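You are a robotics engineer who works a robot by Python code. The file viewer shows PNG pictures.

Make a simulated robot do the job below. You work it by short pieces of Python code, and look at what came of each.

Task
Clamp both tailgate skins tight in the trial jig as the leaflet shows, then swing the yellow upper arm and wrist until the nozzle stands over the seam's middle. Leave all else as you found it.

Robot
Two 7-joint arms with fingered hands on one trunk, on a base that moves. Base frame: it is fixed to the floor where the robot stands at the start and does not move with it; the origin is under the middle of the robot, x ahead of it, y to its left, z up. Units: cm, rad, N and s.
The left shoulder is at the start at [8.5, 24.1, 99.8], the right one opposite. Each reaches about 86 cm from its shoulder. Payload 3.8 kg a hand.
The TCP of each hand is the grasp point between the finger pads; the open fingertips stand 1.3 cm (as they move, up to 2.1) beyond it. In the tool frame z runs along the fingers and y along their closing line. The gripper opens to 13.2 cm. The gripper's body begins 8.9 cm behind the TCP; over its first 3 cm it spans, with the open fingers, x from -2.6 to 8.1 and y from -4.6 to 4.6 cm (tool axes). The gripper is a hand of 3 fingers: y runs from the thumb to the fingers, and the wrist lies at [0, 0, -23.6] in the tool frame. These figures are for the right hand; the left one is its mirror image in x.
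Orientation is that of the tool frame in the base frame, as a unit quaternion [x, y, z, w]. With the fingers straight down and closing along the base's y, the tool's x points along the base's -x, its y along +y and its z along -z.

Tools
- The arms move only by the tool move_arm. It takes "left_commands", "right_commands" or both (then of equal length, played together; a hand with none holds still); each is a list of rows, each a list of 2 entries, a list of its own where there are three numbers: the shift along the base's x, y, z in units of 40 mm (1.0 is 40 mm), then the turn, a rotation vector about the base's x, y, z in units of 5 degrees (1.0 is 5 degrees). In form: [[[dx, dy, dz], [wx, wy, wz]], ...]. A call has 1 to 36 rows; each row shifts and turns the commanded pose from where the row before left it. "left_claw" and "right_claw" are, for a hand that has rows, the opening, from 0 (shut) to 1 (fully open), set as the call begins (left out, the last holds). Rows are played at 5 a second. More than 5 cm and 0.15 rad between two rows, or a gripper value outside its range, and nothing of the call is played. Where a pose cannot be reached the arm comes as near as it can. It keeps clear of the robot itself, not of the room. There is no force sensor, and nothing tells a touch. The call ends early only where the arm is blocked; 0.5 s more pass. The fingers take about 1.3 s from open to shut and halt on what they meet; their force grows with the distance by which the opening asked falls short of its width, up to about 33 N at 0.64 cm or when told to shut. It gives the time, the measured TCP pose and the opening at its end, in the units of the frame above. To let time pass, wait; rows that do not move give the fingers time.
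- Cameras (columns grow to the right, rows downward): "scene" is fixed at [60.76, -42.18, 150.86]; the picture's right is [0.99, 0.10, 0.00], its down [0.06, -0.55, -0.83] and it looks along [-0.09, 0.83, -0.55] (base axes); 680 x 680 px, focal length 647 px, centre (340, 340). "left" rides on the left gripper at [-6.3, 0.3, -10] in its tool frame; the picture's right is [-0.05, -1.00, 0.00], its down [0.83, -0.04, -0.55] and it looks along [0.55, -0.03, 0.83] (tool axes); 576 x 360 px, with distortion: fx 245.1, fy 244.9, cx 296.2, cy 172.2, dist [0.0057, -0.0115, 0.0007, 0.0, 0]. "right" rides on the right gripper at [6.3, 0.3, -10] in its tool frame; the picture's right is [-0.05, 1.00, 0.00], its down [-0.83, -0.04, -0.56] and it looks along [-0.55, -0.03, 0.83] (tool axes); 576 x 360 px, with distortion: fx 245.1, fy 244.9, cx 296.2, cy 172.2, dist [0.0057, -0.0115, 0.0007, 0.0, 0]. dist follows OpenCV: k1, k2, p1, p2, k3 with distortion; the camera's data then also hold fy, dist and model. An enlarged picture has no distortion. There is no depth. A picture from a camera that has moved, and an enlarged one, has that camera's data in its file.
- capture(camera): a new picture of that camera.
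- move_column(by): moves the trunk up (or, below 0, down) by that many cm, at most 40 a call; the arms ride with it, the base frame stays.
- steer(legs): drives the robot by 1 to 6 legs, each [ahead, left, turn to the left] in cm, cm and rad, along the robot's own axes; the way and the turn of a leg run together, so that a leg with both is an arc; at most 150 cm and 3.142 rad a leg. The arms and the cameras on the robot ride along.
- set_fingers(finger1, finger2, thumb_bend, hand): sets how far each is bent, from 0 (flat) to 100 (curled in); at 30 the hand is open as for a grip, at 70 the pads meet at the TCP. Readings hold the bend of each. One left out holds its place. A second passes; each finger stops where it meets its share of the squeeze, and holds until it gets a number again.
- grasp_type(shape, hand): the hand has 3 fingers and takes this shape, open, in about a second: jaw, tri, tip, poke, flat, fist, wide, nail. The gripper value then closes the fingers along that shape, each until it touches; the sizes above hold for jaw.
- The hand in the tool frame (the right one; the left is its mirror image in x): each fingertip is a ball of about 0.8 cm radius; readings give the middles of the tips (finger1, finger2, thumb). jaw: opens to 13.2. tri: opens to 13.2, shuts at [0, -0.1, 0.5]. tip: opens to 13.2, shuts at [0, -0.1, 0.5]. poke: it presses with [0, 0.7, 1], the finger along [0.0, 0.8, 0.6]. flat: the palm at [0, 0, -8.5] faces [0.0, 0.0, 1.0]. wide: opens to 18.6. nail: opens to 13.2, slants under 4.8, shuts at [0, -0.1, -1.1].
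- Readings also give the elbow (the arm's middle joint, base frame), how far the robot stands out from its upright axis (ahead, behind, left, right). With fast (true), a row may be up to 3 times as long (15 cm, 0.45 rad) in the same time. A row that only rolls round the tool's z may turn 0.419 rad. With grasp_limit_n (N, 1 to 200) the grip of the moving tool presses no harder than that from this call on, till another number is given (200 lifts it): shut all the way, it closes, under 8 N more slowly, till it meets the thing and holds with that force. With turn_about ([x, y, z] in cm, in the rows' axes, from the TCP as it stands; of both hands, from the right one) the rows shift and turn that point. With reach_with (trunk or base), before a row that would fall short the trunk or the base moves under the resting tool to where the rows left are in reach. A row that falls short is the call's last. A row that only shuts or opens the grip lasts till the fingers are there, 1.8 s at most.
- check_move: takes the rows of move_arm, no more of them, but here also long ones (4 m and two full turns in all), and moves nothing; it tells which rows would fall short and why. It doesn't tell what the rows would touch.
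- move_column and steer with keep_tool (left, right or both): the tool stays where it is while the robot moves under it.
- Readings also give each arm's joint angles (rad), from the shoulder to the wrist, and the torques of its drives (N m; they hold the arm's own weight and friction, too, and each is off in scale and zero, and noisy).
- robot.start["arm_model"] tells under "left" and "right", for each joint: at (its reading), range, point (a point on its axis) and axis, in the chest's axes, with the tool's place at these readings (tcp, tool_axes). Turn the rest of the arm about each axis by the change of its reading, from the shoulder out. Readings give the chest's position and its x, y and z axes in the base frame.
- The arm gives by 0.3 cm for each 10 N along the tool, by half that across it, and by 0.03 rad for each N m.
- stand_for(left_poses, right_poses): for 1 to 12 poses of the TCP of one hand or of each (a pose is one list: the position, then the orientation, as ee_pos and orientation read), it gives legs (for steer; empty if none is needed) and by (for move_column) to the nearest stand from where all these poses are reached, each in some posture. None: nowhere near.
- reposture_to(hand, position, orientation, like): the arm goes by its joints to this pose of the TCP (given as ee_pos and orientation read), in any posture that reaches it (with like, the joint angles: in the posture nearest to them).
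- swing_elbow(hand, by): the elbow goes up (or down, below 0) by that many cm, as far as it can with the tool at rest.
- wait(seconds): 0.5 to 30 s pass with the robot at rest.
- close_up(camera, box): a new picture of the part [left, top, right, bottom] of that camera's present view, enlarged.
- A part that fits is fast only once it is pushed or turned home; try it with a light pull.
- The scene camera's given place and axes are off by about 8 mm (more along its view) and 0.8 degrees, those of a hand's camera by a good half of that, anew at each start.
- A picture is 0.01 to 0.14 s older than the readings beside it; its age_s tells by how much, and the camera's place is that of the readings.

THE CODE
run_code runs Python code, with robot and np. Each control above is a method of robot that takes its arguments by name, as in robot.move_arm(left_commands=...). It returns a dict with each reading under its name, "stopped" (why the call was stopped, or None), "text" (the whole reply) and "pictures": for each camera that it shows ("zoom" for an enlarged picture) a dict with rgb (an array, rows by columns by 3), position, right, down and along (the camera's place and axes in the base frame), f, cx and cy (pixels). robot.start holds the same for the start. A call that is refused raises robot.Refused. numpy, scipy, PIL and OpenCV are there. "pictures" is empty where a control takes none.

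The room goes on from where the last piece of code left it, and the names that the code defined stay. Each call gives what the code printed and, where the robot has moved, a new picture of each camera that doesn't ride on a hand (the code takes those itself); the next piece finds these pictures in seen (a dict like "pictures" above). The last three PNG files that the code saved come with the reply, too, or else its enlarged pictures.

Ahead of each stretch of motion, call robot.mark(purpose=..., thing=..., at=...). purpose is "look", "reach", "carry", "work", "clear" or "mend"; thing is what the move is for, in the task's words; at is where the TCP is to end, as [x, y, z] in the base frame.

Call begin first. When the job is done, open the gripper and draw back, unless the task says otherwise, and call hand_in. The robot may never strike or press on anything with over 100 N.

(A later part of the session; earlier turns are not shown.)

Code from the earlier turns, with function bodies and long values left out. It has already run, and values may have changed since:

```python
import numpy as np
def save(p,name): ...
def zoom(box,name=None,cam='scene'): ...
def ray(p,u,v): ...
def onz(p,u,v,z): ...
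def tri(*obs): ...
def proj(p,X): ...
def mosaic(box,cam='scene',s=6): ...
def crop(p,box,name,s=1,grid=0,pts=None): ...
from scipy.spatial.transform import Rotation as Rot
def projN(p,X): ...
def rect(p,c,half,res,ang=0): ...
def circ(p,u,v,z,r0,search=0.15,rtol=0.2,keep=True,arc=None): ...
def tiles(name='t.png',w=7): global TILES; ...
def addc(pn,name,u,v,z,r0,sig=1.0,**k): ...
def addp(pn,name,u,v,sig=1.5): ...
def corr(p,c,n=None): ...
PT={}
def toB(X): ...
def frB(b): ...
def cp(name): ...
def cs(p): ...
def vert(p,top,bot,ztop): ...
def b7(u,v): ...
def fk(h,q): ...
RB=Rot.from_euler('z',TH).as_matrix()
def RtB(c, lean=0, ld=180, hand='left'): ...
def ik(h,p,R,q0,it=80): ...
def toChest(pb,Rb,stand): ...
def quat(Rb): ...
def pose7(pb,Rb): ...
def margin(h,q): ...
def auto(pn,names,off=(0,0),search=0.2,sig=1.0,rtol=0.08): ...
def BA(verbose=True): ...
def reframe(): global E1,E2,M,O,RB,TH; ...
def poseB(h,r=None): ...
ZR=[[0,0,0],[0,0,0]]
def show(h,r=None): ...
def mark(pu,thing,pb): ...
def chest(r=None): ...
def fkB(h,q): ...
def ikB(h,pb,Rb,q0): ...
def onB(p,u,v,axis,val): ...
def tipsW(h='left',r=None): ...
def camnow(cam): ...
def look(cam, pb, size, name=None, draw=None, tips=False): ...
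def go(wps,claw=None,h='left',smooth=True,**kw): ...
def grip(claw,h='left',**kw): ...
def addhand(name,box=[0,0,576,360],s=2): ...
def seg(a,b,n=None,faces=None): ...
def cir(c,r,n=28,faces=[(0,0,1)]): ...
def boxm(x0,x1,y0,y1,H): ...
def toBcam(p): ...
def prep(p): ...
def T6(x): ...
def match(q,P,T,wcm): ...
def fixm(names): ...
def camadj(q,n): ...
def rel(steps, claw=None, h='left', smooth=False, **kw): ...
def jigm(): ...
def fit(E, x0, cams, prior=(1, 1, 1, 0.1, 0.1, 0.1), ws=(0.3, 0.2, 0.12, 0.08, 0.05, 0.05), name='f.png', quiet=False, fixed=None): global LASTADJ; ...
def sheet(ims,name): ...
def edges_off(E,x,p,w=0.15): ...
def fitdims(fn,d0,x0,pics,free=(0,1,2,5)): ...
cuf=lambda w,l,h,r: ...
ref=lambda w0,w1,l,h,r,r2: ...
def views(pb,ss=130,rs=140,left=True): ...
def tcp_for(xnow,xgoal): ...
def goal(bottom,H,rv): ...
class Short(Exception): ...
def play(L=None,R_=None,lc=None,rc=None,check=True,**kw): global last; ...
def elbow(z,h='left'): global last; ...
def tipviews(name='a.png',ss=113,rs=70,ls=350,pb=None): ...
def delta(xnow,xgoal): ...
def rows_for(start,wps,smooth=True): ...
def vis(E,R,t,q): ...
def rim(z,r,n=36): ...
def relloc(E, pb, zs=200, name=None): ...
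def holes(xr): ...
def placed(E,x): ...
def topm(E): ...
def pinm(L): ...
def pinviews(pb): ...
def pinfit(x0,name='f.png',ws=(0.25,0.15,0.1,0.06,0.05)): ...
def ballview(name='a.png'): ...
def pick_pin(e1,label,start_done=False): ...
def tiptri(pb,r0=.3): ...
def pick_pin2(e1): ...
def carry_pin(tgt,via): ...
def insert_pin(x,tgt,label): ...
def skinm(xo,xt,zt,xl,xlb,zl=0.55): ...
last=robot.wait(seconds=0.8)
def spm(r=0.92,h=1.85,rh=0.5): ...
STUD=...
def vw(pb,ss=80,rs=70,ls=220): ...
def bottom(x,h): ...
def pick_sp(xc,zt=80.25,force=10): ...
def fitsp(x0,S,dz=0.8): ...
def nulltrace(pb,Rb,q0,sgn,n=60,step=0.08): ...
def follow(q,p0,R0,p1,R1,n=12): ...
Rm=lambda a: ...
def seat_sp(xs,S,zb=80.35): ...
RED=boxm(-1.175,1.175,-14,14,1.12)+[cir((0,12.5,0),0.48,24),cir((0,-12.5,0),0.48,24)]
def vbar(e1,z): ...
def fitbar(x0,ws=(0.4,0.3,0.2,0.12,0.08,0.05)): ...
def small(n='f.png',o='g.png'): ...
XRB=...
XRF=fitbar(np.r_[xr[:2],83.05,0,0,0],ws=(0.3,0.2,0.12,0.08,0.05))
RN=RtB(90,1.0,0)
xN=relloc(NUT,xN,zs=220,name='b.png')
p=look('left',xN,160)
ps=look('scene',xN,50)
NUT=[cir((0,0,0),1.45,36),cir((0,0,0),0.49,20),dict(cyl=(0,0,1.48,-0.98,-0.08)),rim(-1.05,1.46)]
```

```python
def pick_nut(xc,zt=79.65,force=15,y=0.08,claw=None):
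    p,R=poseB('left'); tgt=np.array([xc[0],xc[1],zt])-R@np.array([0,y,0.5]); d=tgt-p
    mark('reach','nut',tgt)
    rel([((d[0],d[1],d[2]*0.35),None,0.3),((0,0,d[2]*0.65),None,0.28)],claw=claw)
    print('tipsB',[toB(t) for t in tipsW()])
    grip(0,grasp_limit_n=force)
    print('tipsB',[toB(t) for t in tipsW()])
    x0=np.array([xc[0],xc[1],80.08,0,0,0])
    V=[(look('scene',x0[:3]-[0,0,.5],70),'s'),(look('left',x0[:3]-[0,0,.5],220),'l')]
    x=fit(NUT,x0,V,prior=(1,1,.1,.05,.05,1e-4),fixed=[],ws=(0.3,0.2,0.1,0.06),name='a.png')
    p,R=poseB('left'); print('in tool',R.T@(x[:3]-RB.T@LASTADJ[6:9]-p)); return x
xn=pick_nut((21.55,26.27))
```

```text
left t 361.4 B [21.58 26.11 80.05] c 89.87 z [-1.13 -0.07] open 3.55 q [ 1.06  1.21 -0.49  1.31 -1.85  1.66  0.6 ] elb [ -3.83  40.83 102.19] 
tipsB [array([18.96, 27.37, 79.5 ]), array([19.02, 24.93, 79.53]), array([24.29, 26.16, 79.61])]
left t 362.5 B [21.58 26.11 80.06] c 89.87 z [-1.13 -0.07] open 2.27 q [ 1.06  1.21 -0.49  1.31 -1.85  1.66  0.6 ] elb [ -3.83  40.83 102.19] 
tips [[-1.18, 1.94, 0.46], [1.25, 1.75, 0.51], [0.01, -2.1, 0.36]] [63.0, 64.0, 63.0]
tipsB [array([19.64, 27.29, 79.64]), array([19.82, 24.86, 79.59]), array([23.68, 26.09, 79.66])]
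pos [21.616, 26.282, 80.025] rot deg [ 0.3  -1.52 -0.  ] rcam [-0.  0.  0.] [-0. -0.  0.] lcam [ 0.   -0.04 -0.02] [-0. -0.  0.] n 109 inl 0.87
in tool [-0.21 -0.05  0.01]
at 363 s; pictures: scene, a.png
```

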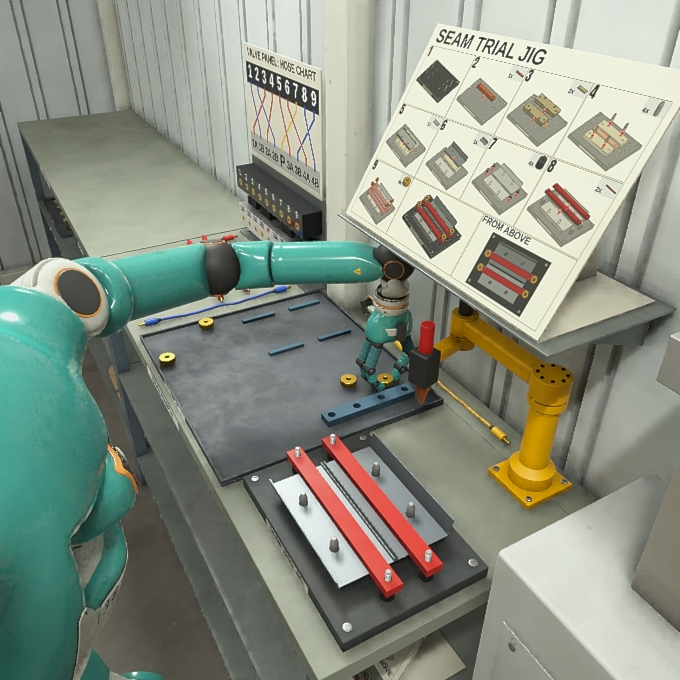

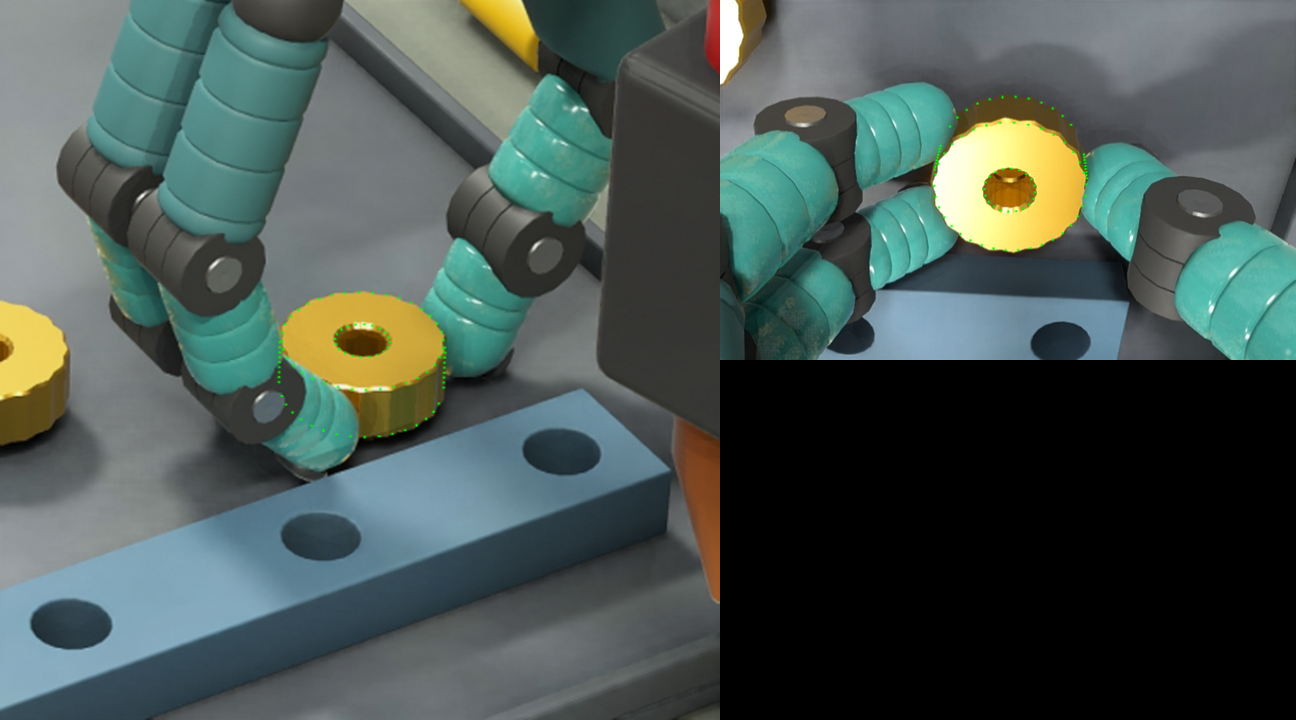

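```python
FIX4=[]
for n in ['scNR','scNL','scFR']: FIX4.append(cir(toB(PT[n]),.58,20))
for X in (XRB,XRF):
    Rb_,tb_=T6(X)
    for e in RED[:12]: FIX4.append(dict(P=e['P']@Rb_.T+tb_,T=e['T']@Rb_.T,F=e['F']))
def fitnut(x0,ws=(0.3,0.2,0.12,0.08,0.05),name='f.png',quiet=False):
    pb=(x0[0],x0[1],x0[2]-1.0); V=vw(pb,ss=80,rs=80 if x0[1]<0 else 55,ls=240)
    return fit(NUT,x0,V,prior=(1,1,1,.1,.1,1e-4),fixed=FIX4,ws=ws,name=name,quiet=quiet)
S=STUD['Rf']; xn_=xn.copy(); xn_[3:]=0
XG=np.array([S[0],S[1],86.65,0,0,np.radians(57)])
pg,Rg=tcp_for(xn_,XG); p,R=poseB('left')
mark('carry','nut',pg)
go([(p+[0,0,0.9],None,0.45),(p+[-1.2,0,2.1],None,1.0),((11,25.5,83),Rm(8),2.5),((4.5,17,87.3),Rm(25),3.0),((0.5,3,87.4),Rm(48),3.3),(pg+[0.5,3,0.7],Rg,3.2),(pg+[0,0.3,0.3],Rg,1.3),(pg,Rg,0.4)])
XG[5]=0; xn=fitnut(XG,ws=(0.4,0.3,0.2,0.12,0.08,0.05)); print(bottom(xn,1.55))
look('right',(S[0],S[1],85),45,'a.png')
```

```text
left t 368.7 B [ -2.65 -12.57  86.73] c 146.82 z [-0.64 -0.95] open 2.19 q [ 1.66  0.62 -1.03  1.74 -1.75  1.75  2.8 ] elb [  1.48  16.94 105.23] 
pos [-2.738, -12.675, 86.706] rot deg [-3.17 -3.2   0.  ] rcam [0.08 0.09 0.05] [-0.04 -0.08 -0.03] lcam [-0.17 -0.04  0.05] [ 0.   -0.02 -0.05] n 732 inl 0.94
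[ -2.65 -12.76  85.16]
at 369 s; pictures: scene, f.png, a.png
```

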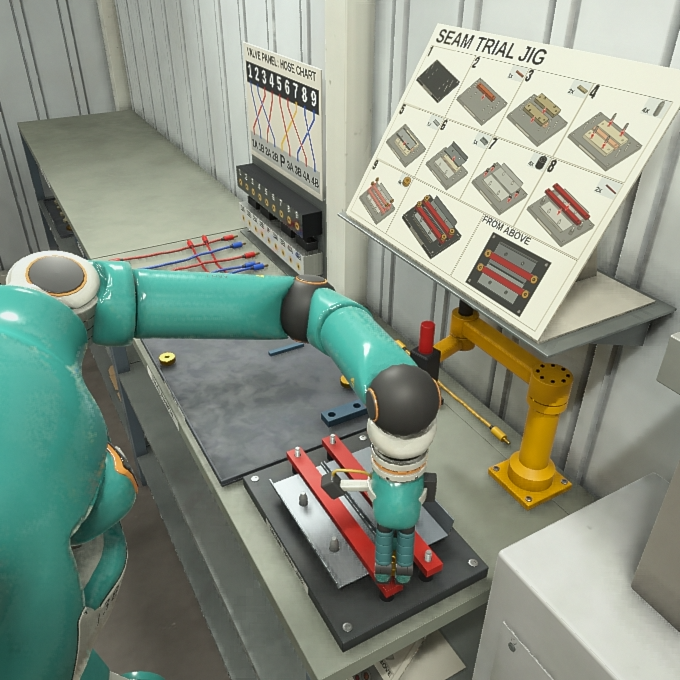

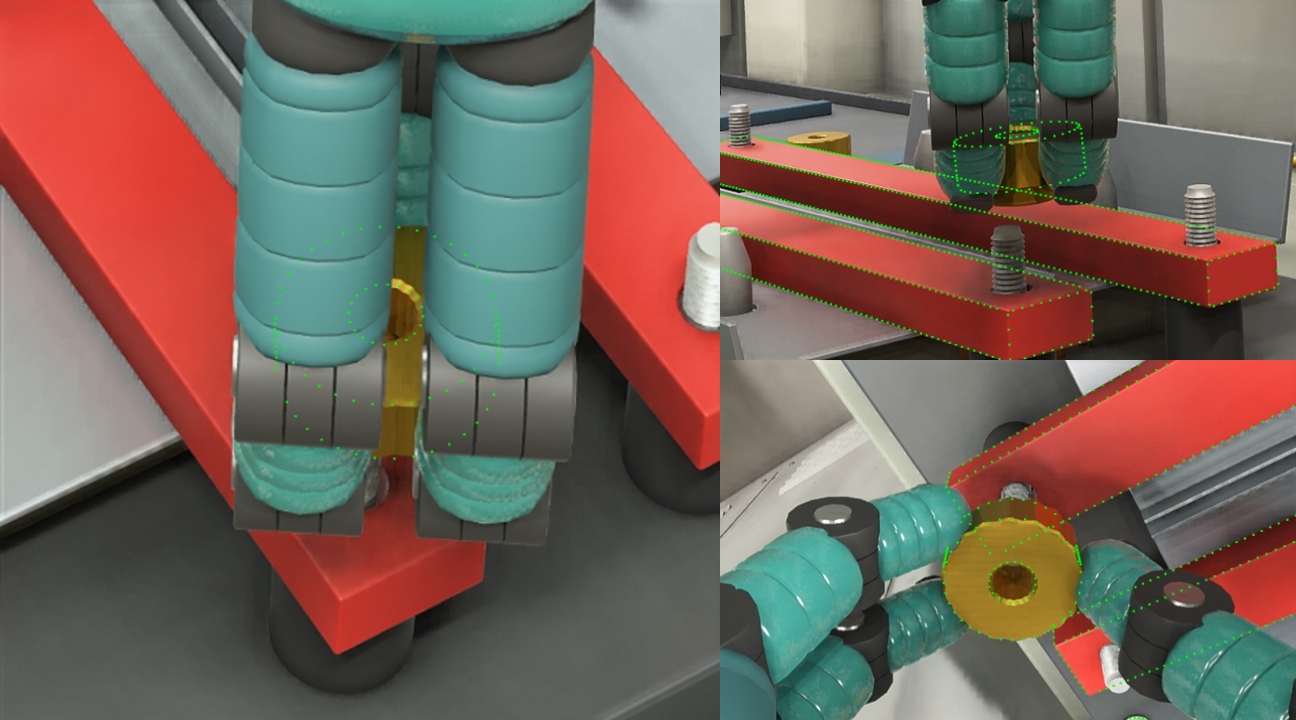

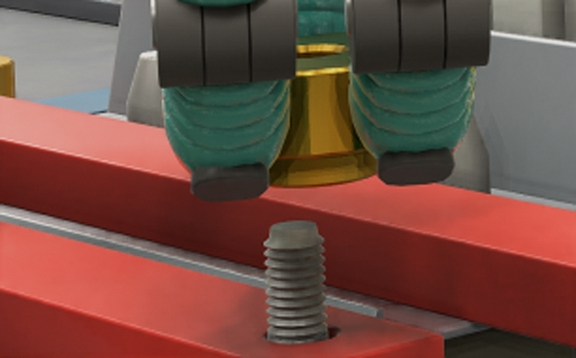

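```python
XG=np.array([S[0],S[1],86.3,0,0,0]); d,w=delta(xn,XG); w[2]=0; print(d,w)
rel([(d,w,0.25,0.035)])
xn=fitnut(XG); print(bottom(xn,1.55))
look('right',(S[0],S[1],85),45,'a.png')
```

```text
[-0.26  0.18 -0.4 ] [3.17 3.2  0.  ]
left t 369.7 B [ -3.03 -12.3   86.22] c 146.92 z [-3.81  2.13] open 2.19 q [ 1.69  0.61 -1.07  1.68 -1.67  1.75  2.77] elb [  1.55  16.25 105.25] 
pos [-3.041, -12.431, 86.312] rot deg [2.92 0.08 0.  ] rcam [0.08 0.07 0.03] [-0.04 -0.09 -0.03] lcam [-0.04 -0.05  0.07] [-0.   -0.07 -0.02] n 705 inl 0.95
[ -3.04 -12.35  84.76]
at 370 s; pictures: scene, f.png, a.png
```

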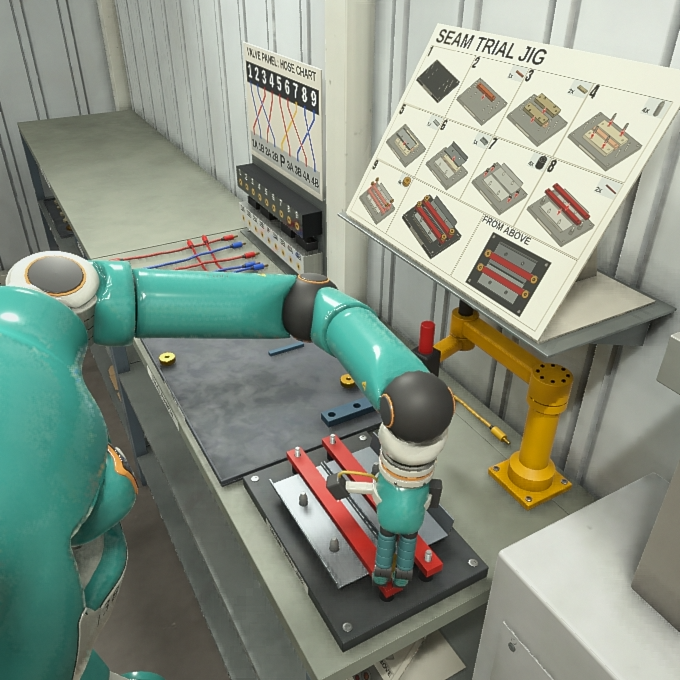

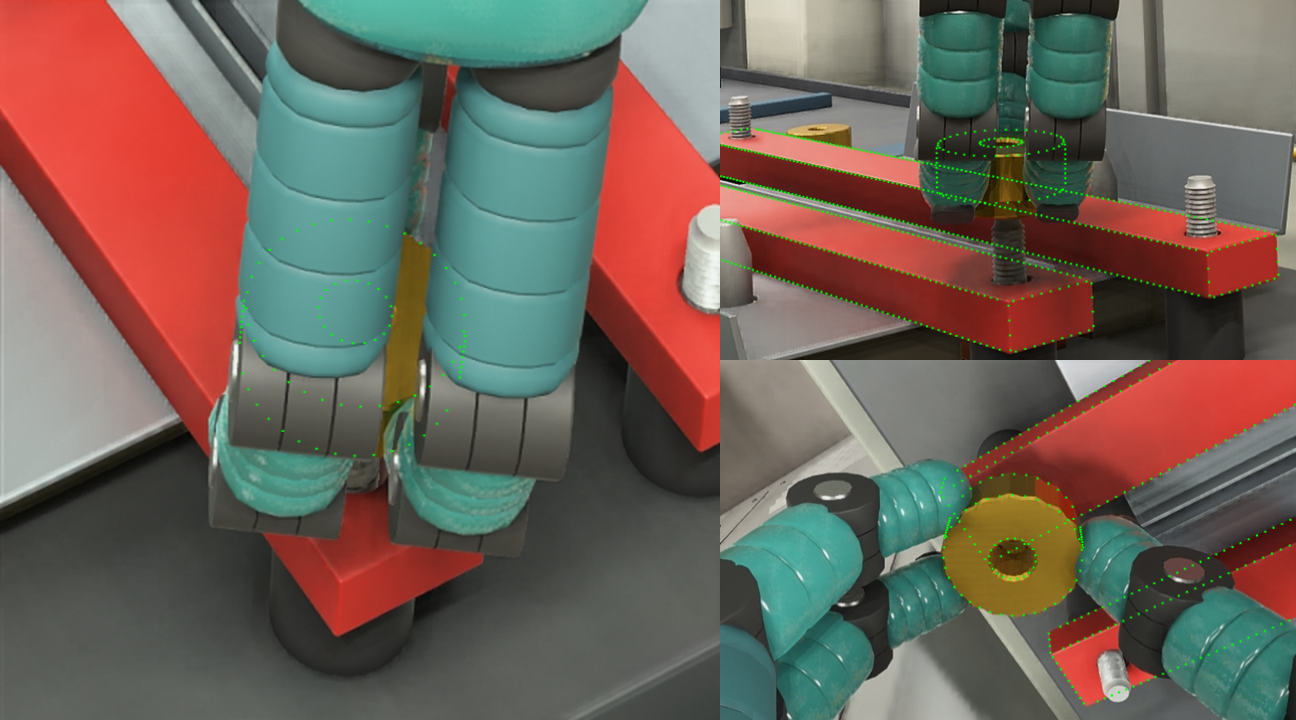

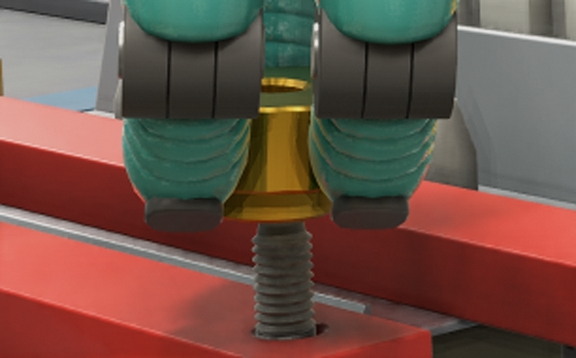

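```python
mark('work','nut',(-3.0,-12.4,85.6))
t0=np.array(last['left_joint torques'])
rel([((0.03,-0.08,-0.12),(-1.2,-0.5,0),0.15,0.02),((0,0,-0.55),None,0.14)])
print(np.array(last['left_joint torques'])-t0)
xn=fitnut(np.array([S[0],S[1],85.75,0,0,0])); print(bottom(xn,1.55),last['left_fingertips'])
look('right',(S[0],S[1],84.6),45,'a.png')
```

```text
left t 371.2 B [ -2.92 -12.36  85.64] c 146.90 z [-3.3   0.83] open 2.21 q [ 1.67  0.61 -1.07  1.7  -1.7   1.73  2.78] elb [  1.47  16.83 105.02] 
[-1.78 -1.16 -0.83  0.54  0.34 -0.2   0.  ]
pos [-3.089, -12.487, 85.74] rot deg [ 2.33 -2.75  0.  ] rcam [0.09 0.08 0.04] [-0.06 -0.11 -0.02] lcam [-0.08 -0.01 -0.14] [ 0.03  0.04 -0.01] n 673 inl 0.93
[ -3.01 -12.42  84.19] [[-1.24, 1.81, 0.56], [1.25, 1.75, 0.51], [0.01, -2.05, 0.38]]
at 371 s; pictures: scene, f.png, a.png
```

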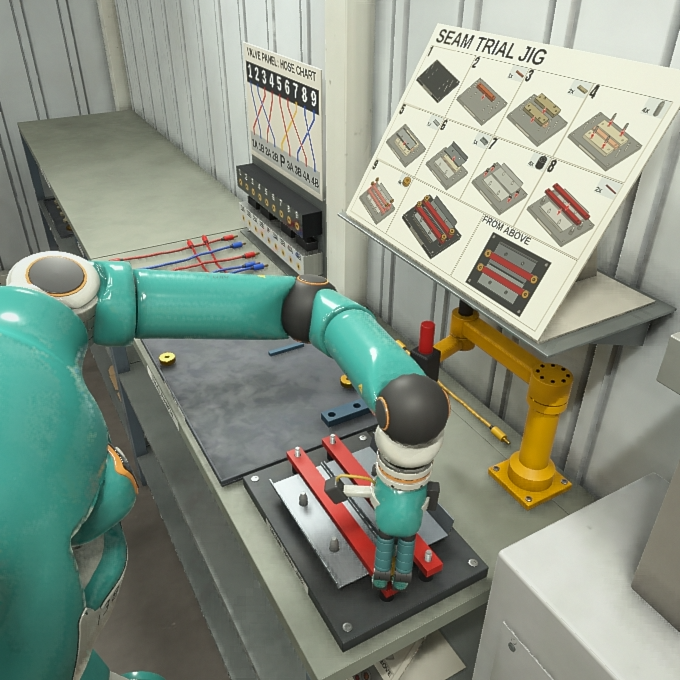

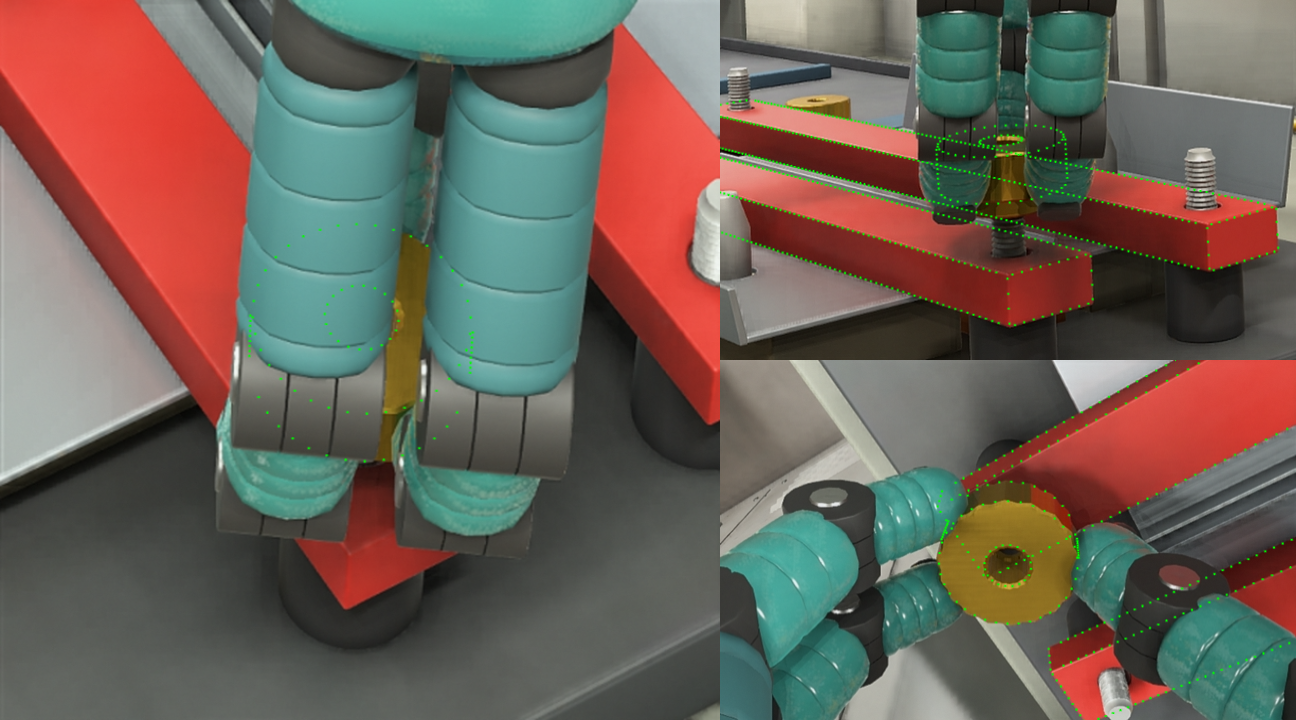

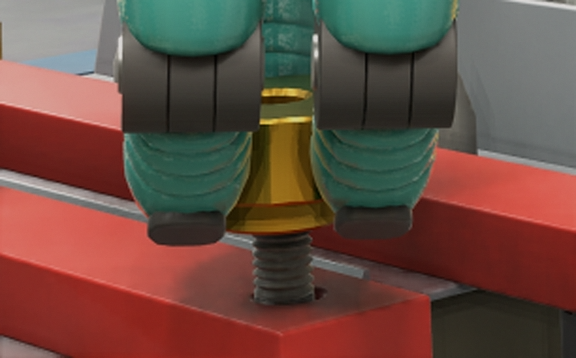

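```python
t0=np.array(last['left_joint torques']); print(t0)
rel([((0,0,-0.3),None,0.1)])
print(np.array(last['left_joint torques'])-t0)
xn=fitnut(np.array([S[0],S[1],85.55,0,0,0])); print(bottom(xn,1.55),last['left_fingertips'])
look('right',(S[0],S[1],84.6),45,'a.png')
```

```text
[14.97  2.75  6.12  1.49  0.51  0.09  0.13]
left t 372.0 B [ -2.98 -12.47  85.5 ] c 146.90 z [-3.4   0.89] open 2.21 q [ 1.67  0.61 -1.07  1.7  -1.7   1.73  2.78] elb [  1.64  16.81 105.42] 
[ 0.27 -0.36  0.1  -0.51 -0.09  0.15 -0.07]
pos [-3.134, -12.467, 85.559] rot deg [ 4.26 -3.59 -0.  ] rcam [0.09 0.07 0.04] [-0.05 -0.09 -0.02] lcam [-0.06 -0.06  0.07] [-0.04 -0.07 -0.04] n 653 inl 0.92
[ -3.04 -12.35  84.02] [[-1.24, 1.81, 0.56], [1.25, 1.75, 0.51], [0.01, -2.05, 0.38]]
at 372 s; pictures: scene, f.png, a.png
```

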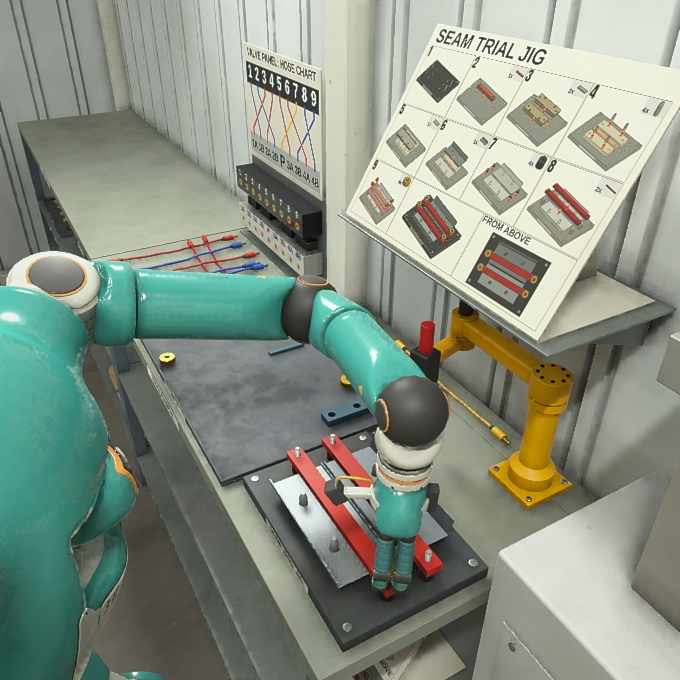

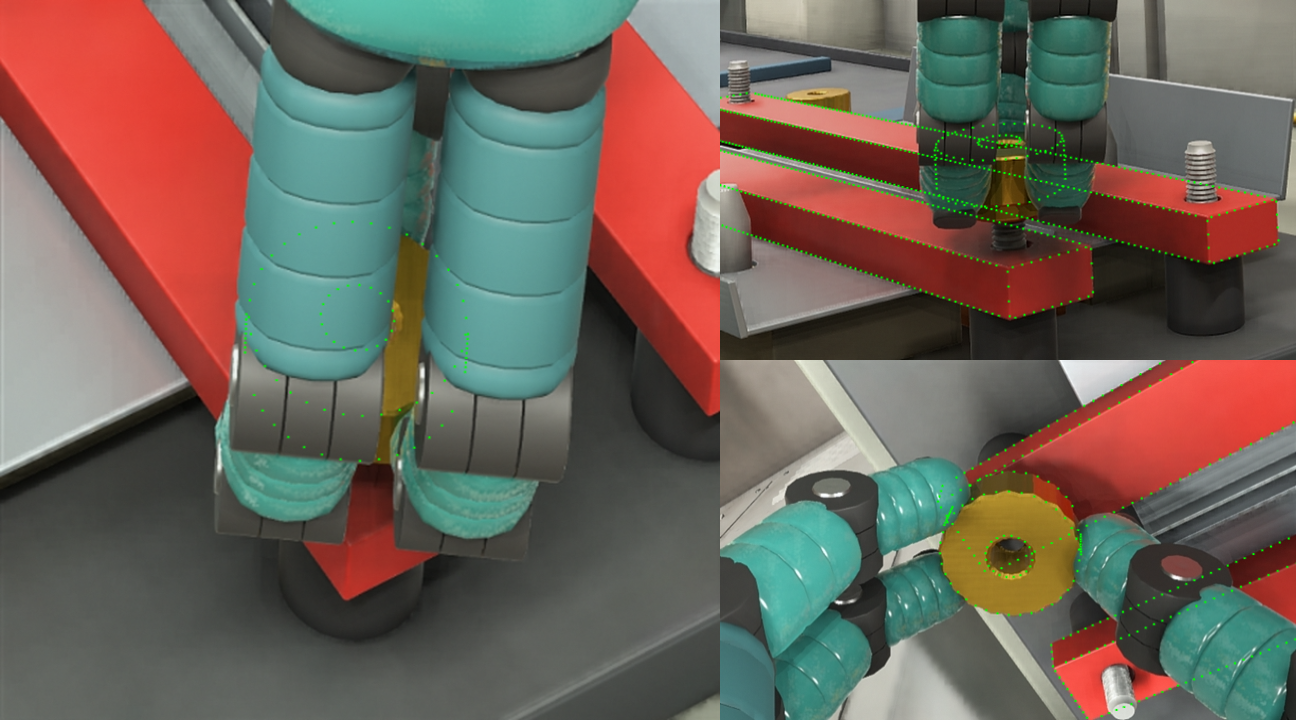

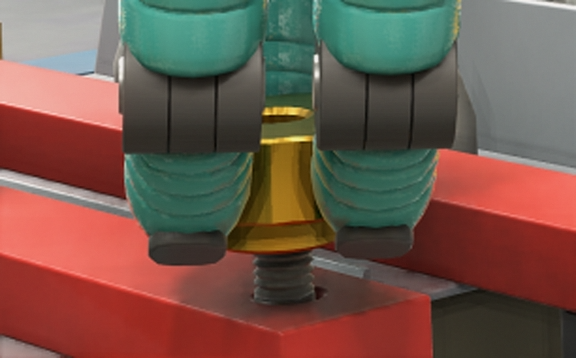

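```python
t0=np.array(last['left_joint torques'])
rel([((0,0,-0.4),None,0.1)])
print(np.array(last['left_joint torques'])-t0)
xn=fitnut(np.array([S[0],S[1],85.25,0,0,0])); print(bottom(xn,1.55),last['left_fingertips'])
look('right',(S[0],S[1],84.6),45,'a.png')
```

```text
left t 373.2 B [ -2.87 -12.42  85.19] c 146.90 z [-3.3   0.83] open 2.21 q [ 1.66  0.61 -1.07  1.7  -1.71  1.72  2.77] elb [  1.21  16.99 104.92] 
[-1.84  0.03 -1.48  0.42  0.31  0.01  0.01]
pos [-3.108, -12.475, 85.343] rot deg [ 4.49 -5.29  0.  ] rcam [0.09 0.09 0.06] [-0.05 -0.08 -0.03] lcam [ 0.01 -0.04 -0.04] [-0.01 -0.02 -0.01] n 629 inl 0.93
[ -2.96 -12.35  83.8 ] [[-1.24, 1.81, 0.56], [1.25, 1.75, 0.51], [0.01, -2.05, 0.38]]
at 373 s; pictures: scene, f.png, a.png
```

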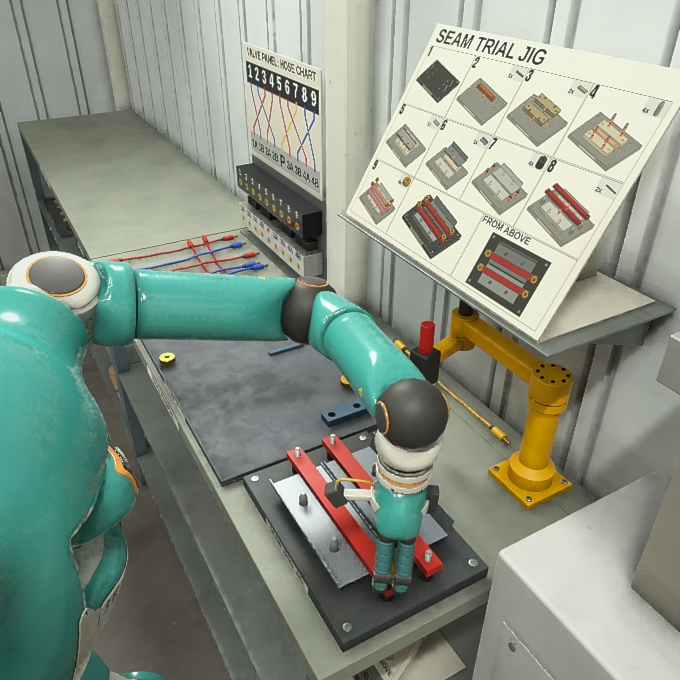

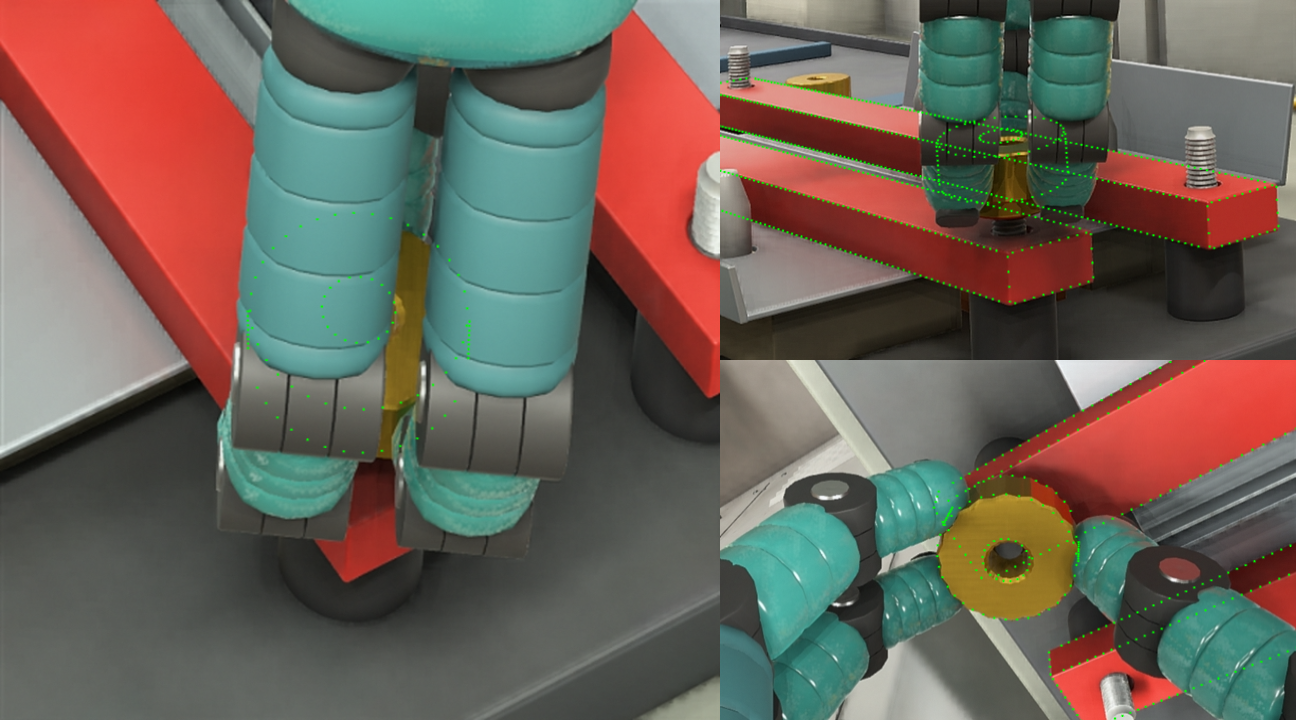

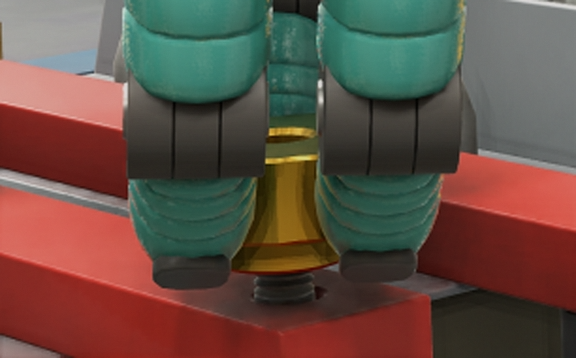

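```python
def twist(deg,dz=0,about=None,step=20,claw=None,dxy=(0,0),**kw):
    global last
    n=int(np.ceil(abs(deg)/step)); wts=np.ones(n)
    if n>3: wts=np.r_[0.5,np.ones(n-1),0.5]
    wts/=wts.sum()
    rows=[[[float(x) for x in RB@np.array([dxy[0],dxy[1],dz])*w/4],[0.,0.,float(deg*w/5)]] for w in wts]
    a=dict(left_commands=rows,**kw)
    if about is not None: a['turn_about']=[float(x) for x in RB@np.array([about[0],about[1],0])]
    if step>8.5: a['fast']=True
    if claw is not None: a['left_claw']=float(claw)
    last=robot.move_arm(**a)
    ex=[(k,last[k]) for k in last if k not in robot.start and 'allow a turn' not in k]
    if ex: print('NOTE',ex)
    show('left'); print('tq',last['left_joint torques'],'tips',last['left_fingertips'])
p,R=poseB('left'); ab=(S-p)[:2]; print(ab)
mark('work','nut',(-2.95,-12.5,85.05))
twist(-85,dz=-0.2,about=ab,step=8)
xn=fitnut(np.array([S[0],S[1],85.2,0,0,0])); print(bottom(xn,1.55))
look('right',(S[0],S[1],84.6),45,'a.png')
```

```text
[-0.13 -0.07]
left t 375.9 B [ -2.91 -12.57  84.97] c 61.78 z [0.69 3.47] open 2.27 q [ 1.74  0.6  -1.18  1.7  -1.71  1.71  1.34] elb [  1.63  15.26 107.12] 
tq [13.32, 1.6, 4.05, 0.47, 0.03, -0.5, 0.03] tips [[-1.24, 1.81, 0.56], [1.21, 1.65, 0.5], [0.0, -2.06, 0.34]]
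pos [-2.978, -12.5, 85.183] rot deg [ 0.45 -0.73 -0.  ] rcam [0.04 0.12 0.07] [-0.   -0.06  0.04] lcam [ 0.01  0.06 -0.09] [ 0.04 -0.03  0.04] n 623 inl 0.86
[ -2.96 -12.49  83.63]
at 376 s; pictures: scene, f.png, a.png
```

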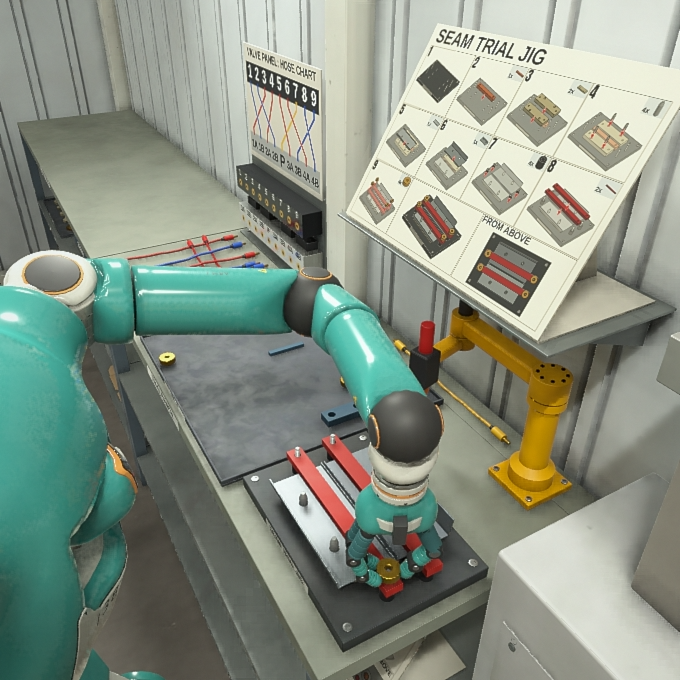

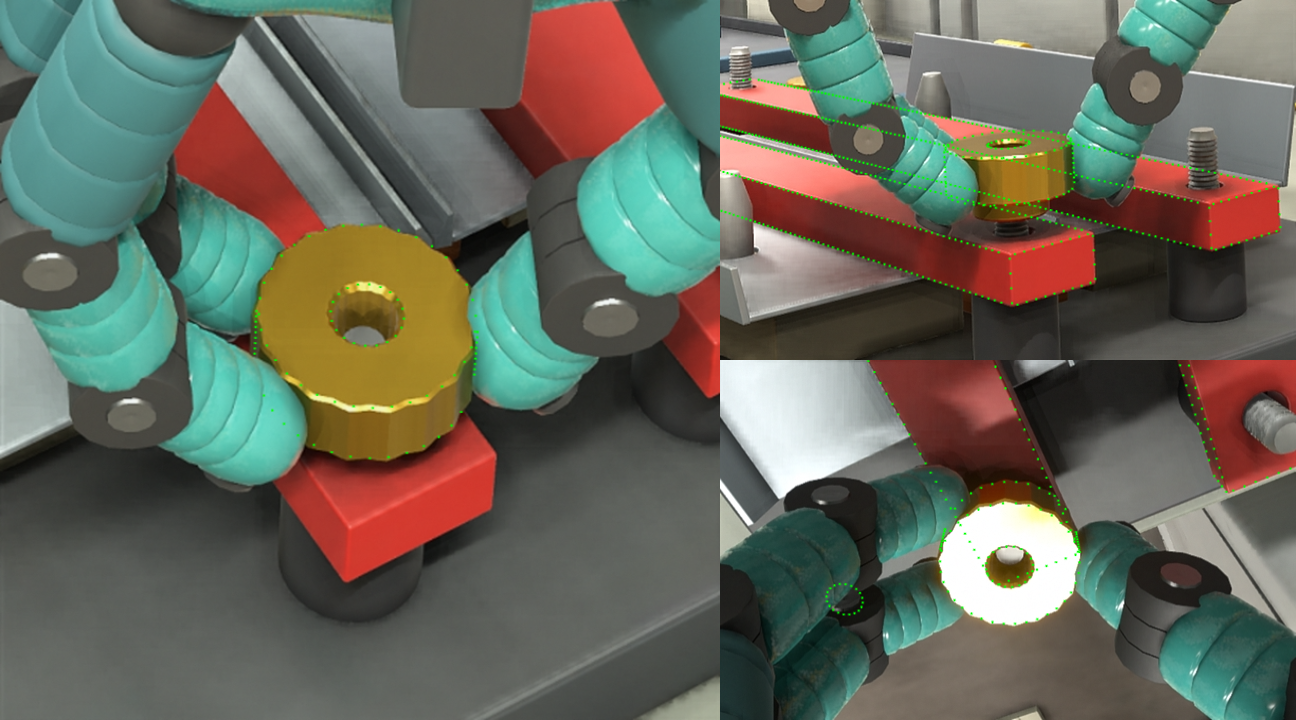

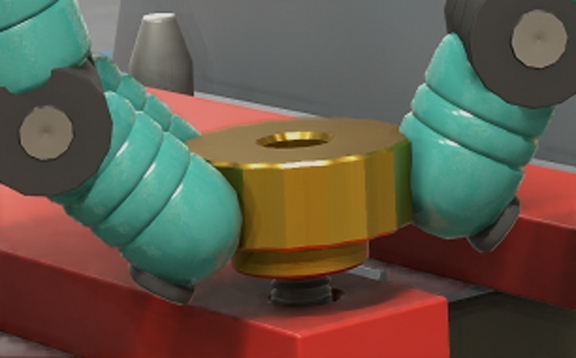

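```python
p,R=poseB('left'); ab=(S-p)[:2]; print(ab)
twist(-235,dz=-0.1,about=ab,step=18)
xn=fitnut(np.array([S[0],S[1],85.05,0,0,0])); print(bottom(xn,1.55))
look('right',(S[0],S[1],84.6),45,'a.png')
```

```text
[-0.09  0.08]
left t 379.2 B [ -2.94 -12.37  85.02] c -173.11 z [-2.97 -1.51] open 2.34 q [ 1.79  0.7  -1.27  1.74 -1.59  1.51 -2.79] elb [  2.29  17.86 109.34] 
tq [13.38, 1.09, 4.84, 0.32, 0.6, -0.14, 0.06] tips [[-1.24, 1.81, 0.56], [1.17, 1.82, 0.44], [0.0, -2.06, 0.34]]
pos [-3.041, -12.49, 85.131] rot deg [ 1.43 -2.25  0.  ] rcam [0.03 0.11 0.06] [ 0.   -0.07  0.06] lcam [-0.06  0.04 -0.01] [ 0.01 -0.06  0.04] n 686 inl 0.95
[ -2.98 -12.45  83.58]
at 379 s; pictures: scene, f.png, a.png
```

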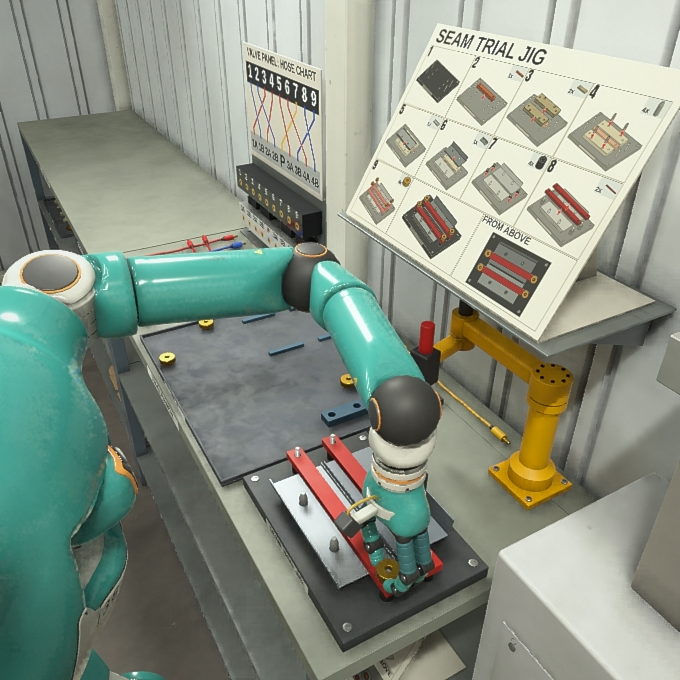

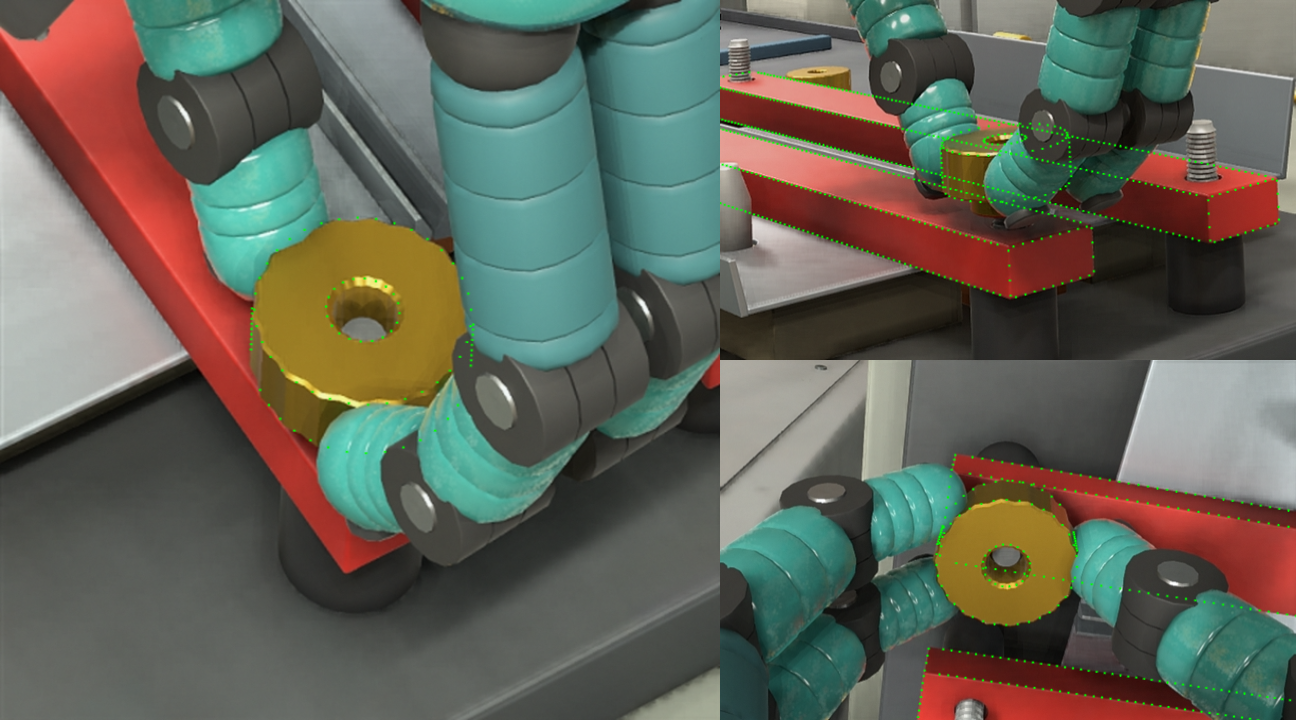

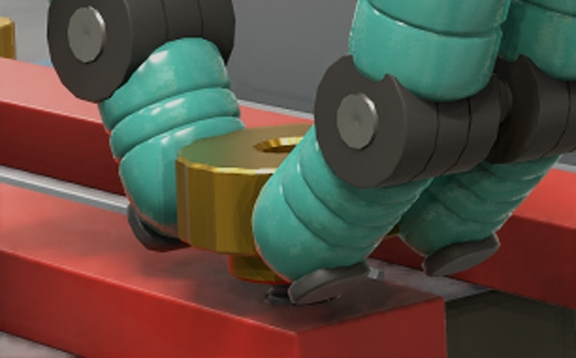

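```python
def spin(deg,tgt=None,claw=None,level=False,step=23,dz=0,**kw):
    # first row only works the grip; then a roll about the vertical, easing to the place tgt
    global last
    p,R=poseB('left'); n=int(np.ceil(abs(deg)/step)); wts=np.r_[0.5,np.ones(n-1),0.5]; wts/=wts.sum(); cum=np.r_[0,np.cumsum(wts)]
    d=np.array([0,0,dz],float) if tgt is None else np.array(tgt)-p
    tl=np.cross(R[:,2],[0,0,-1.]) if level else np.zeros(3)
    s=np.clip(cum*2,0,1) if tgt is not None else cum
    RR=[Rot.from_euler('z',deg*c,degrees=True)*Rot.from_rotvec(tl*min(1,2*c)) for c in cum]
    rows=[ZR] if claw is not None else []
    for i in range(1,len(cum)):
        rows.append([[float(x) for x in RB@(d*(s[i]-s[i-1]))/4],[float(x) for x in RB@(RR[i]*RR[i-1].inv()).as_rotvec()/np.radians(5)]])
    a=dict(left_commands=rows,fast=True,**kw)
    if claw is not None: a['left_claw']=float(claw)
    last=robot.move_arm(**a)
    ex=[(k,last[k]) for k in last if k not in robot.start and 'allow a turn' not in k]
    if ex: print('NOTE',ex)
    show('left'); print('   tq',last['left_joint torques'],'tips',last['left_fingertips'])
J7=lambda: last['left_joint angles'][6]
mark('work','nut',(S[0],S[1],85.2))
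spin(np.degrees(2.85-J7()),tgt=(S[0],S[1],85.2),claw=3.7/13.2,level=True)
xn=fitnut(np.array([S[0],S[1],85.12,0,0,0]),name='b.png'); print(RB.T@LASTADJ[6:9])
look('right',(S[0],S[1],84.6),45,'a.png')
```

```text
left t 383.8 B [ -3.29 -12.47  84.84] c 149.80 z [-0.04  0.16] open 3.71 q [ 1.69  0.63 -1.13  1.75 -1.74  1.68  2.88] elb [  1.62  16.88 105.47] 
   tq [15.35, 2.77, 6.79, 0.36, 0.01, 0.31, 0.12] tips [[-1.17, 2.67, 0.55], [1.09, 2.69, 0.56], [-0.03, -2.82, 0.46]]
pos [-3.038, -12.501, 85.128] rot deg [ 0.06 -1.84 -0.  ] rcam [0.05 0.13 0.05] [ 0.01 -0.06  0.03] lcam [-0.07 -0.04  0.  ] [-0.02 -0.03  0.03] n 682 inl 0.92
[-0.08  0.    0.  ]
at 384 s; pictures: scene, b.png, a.png
```

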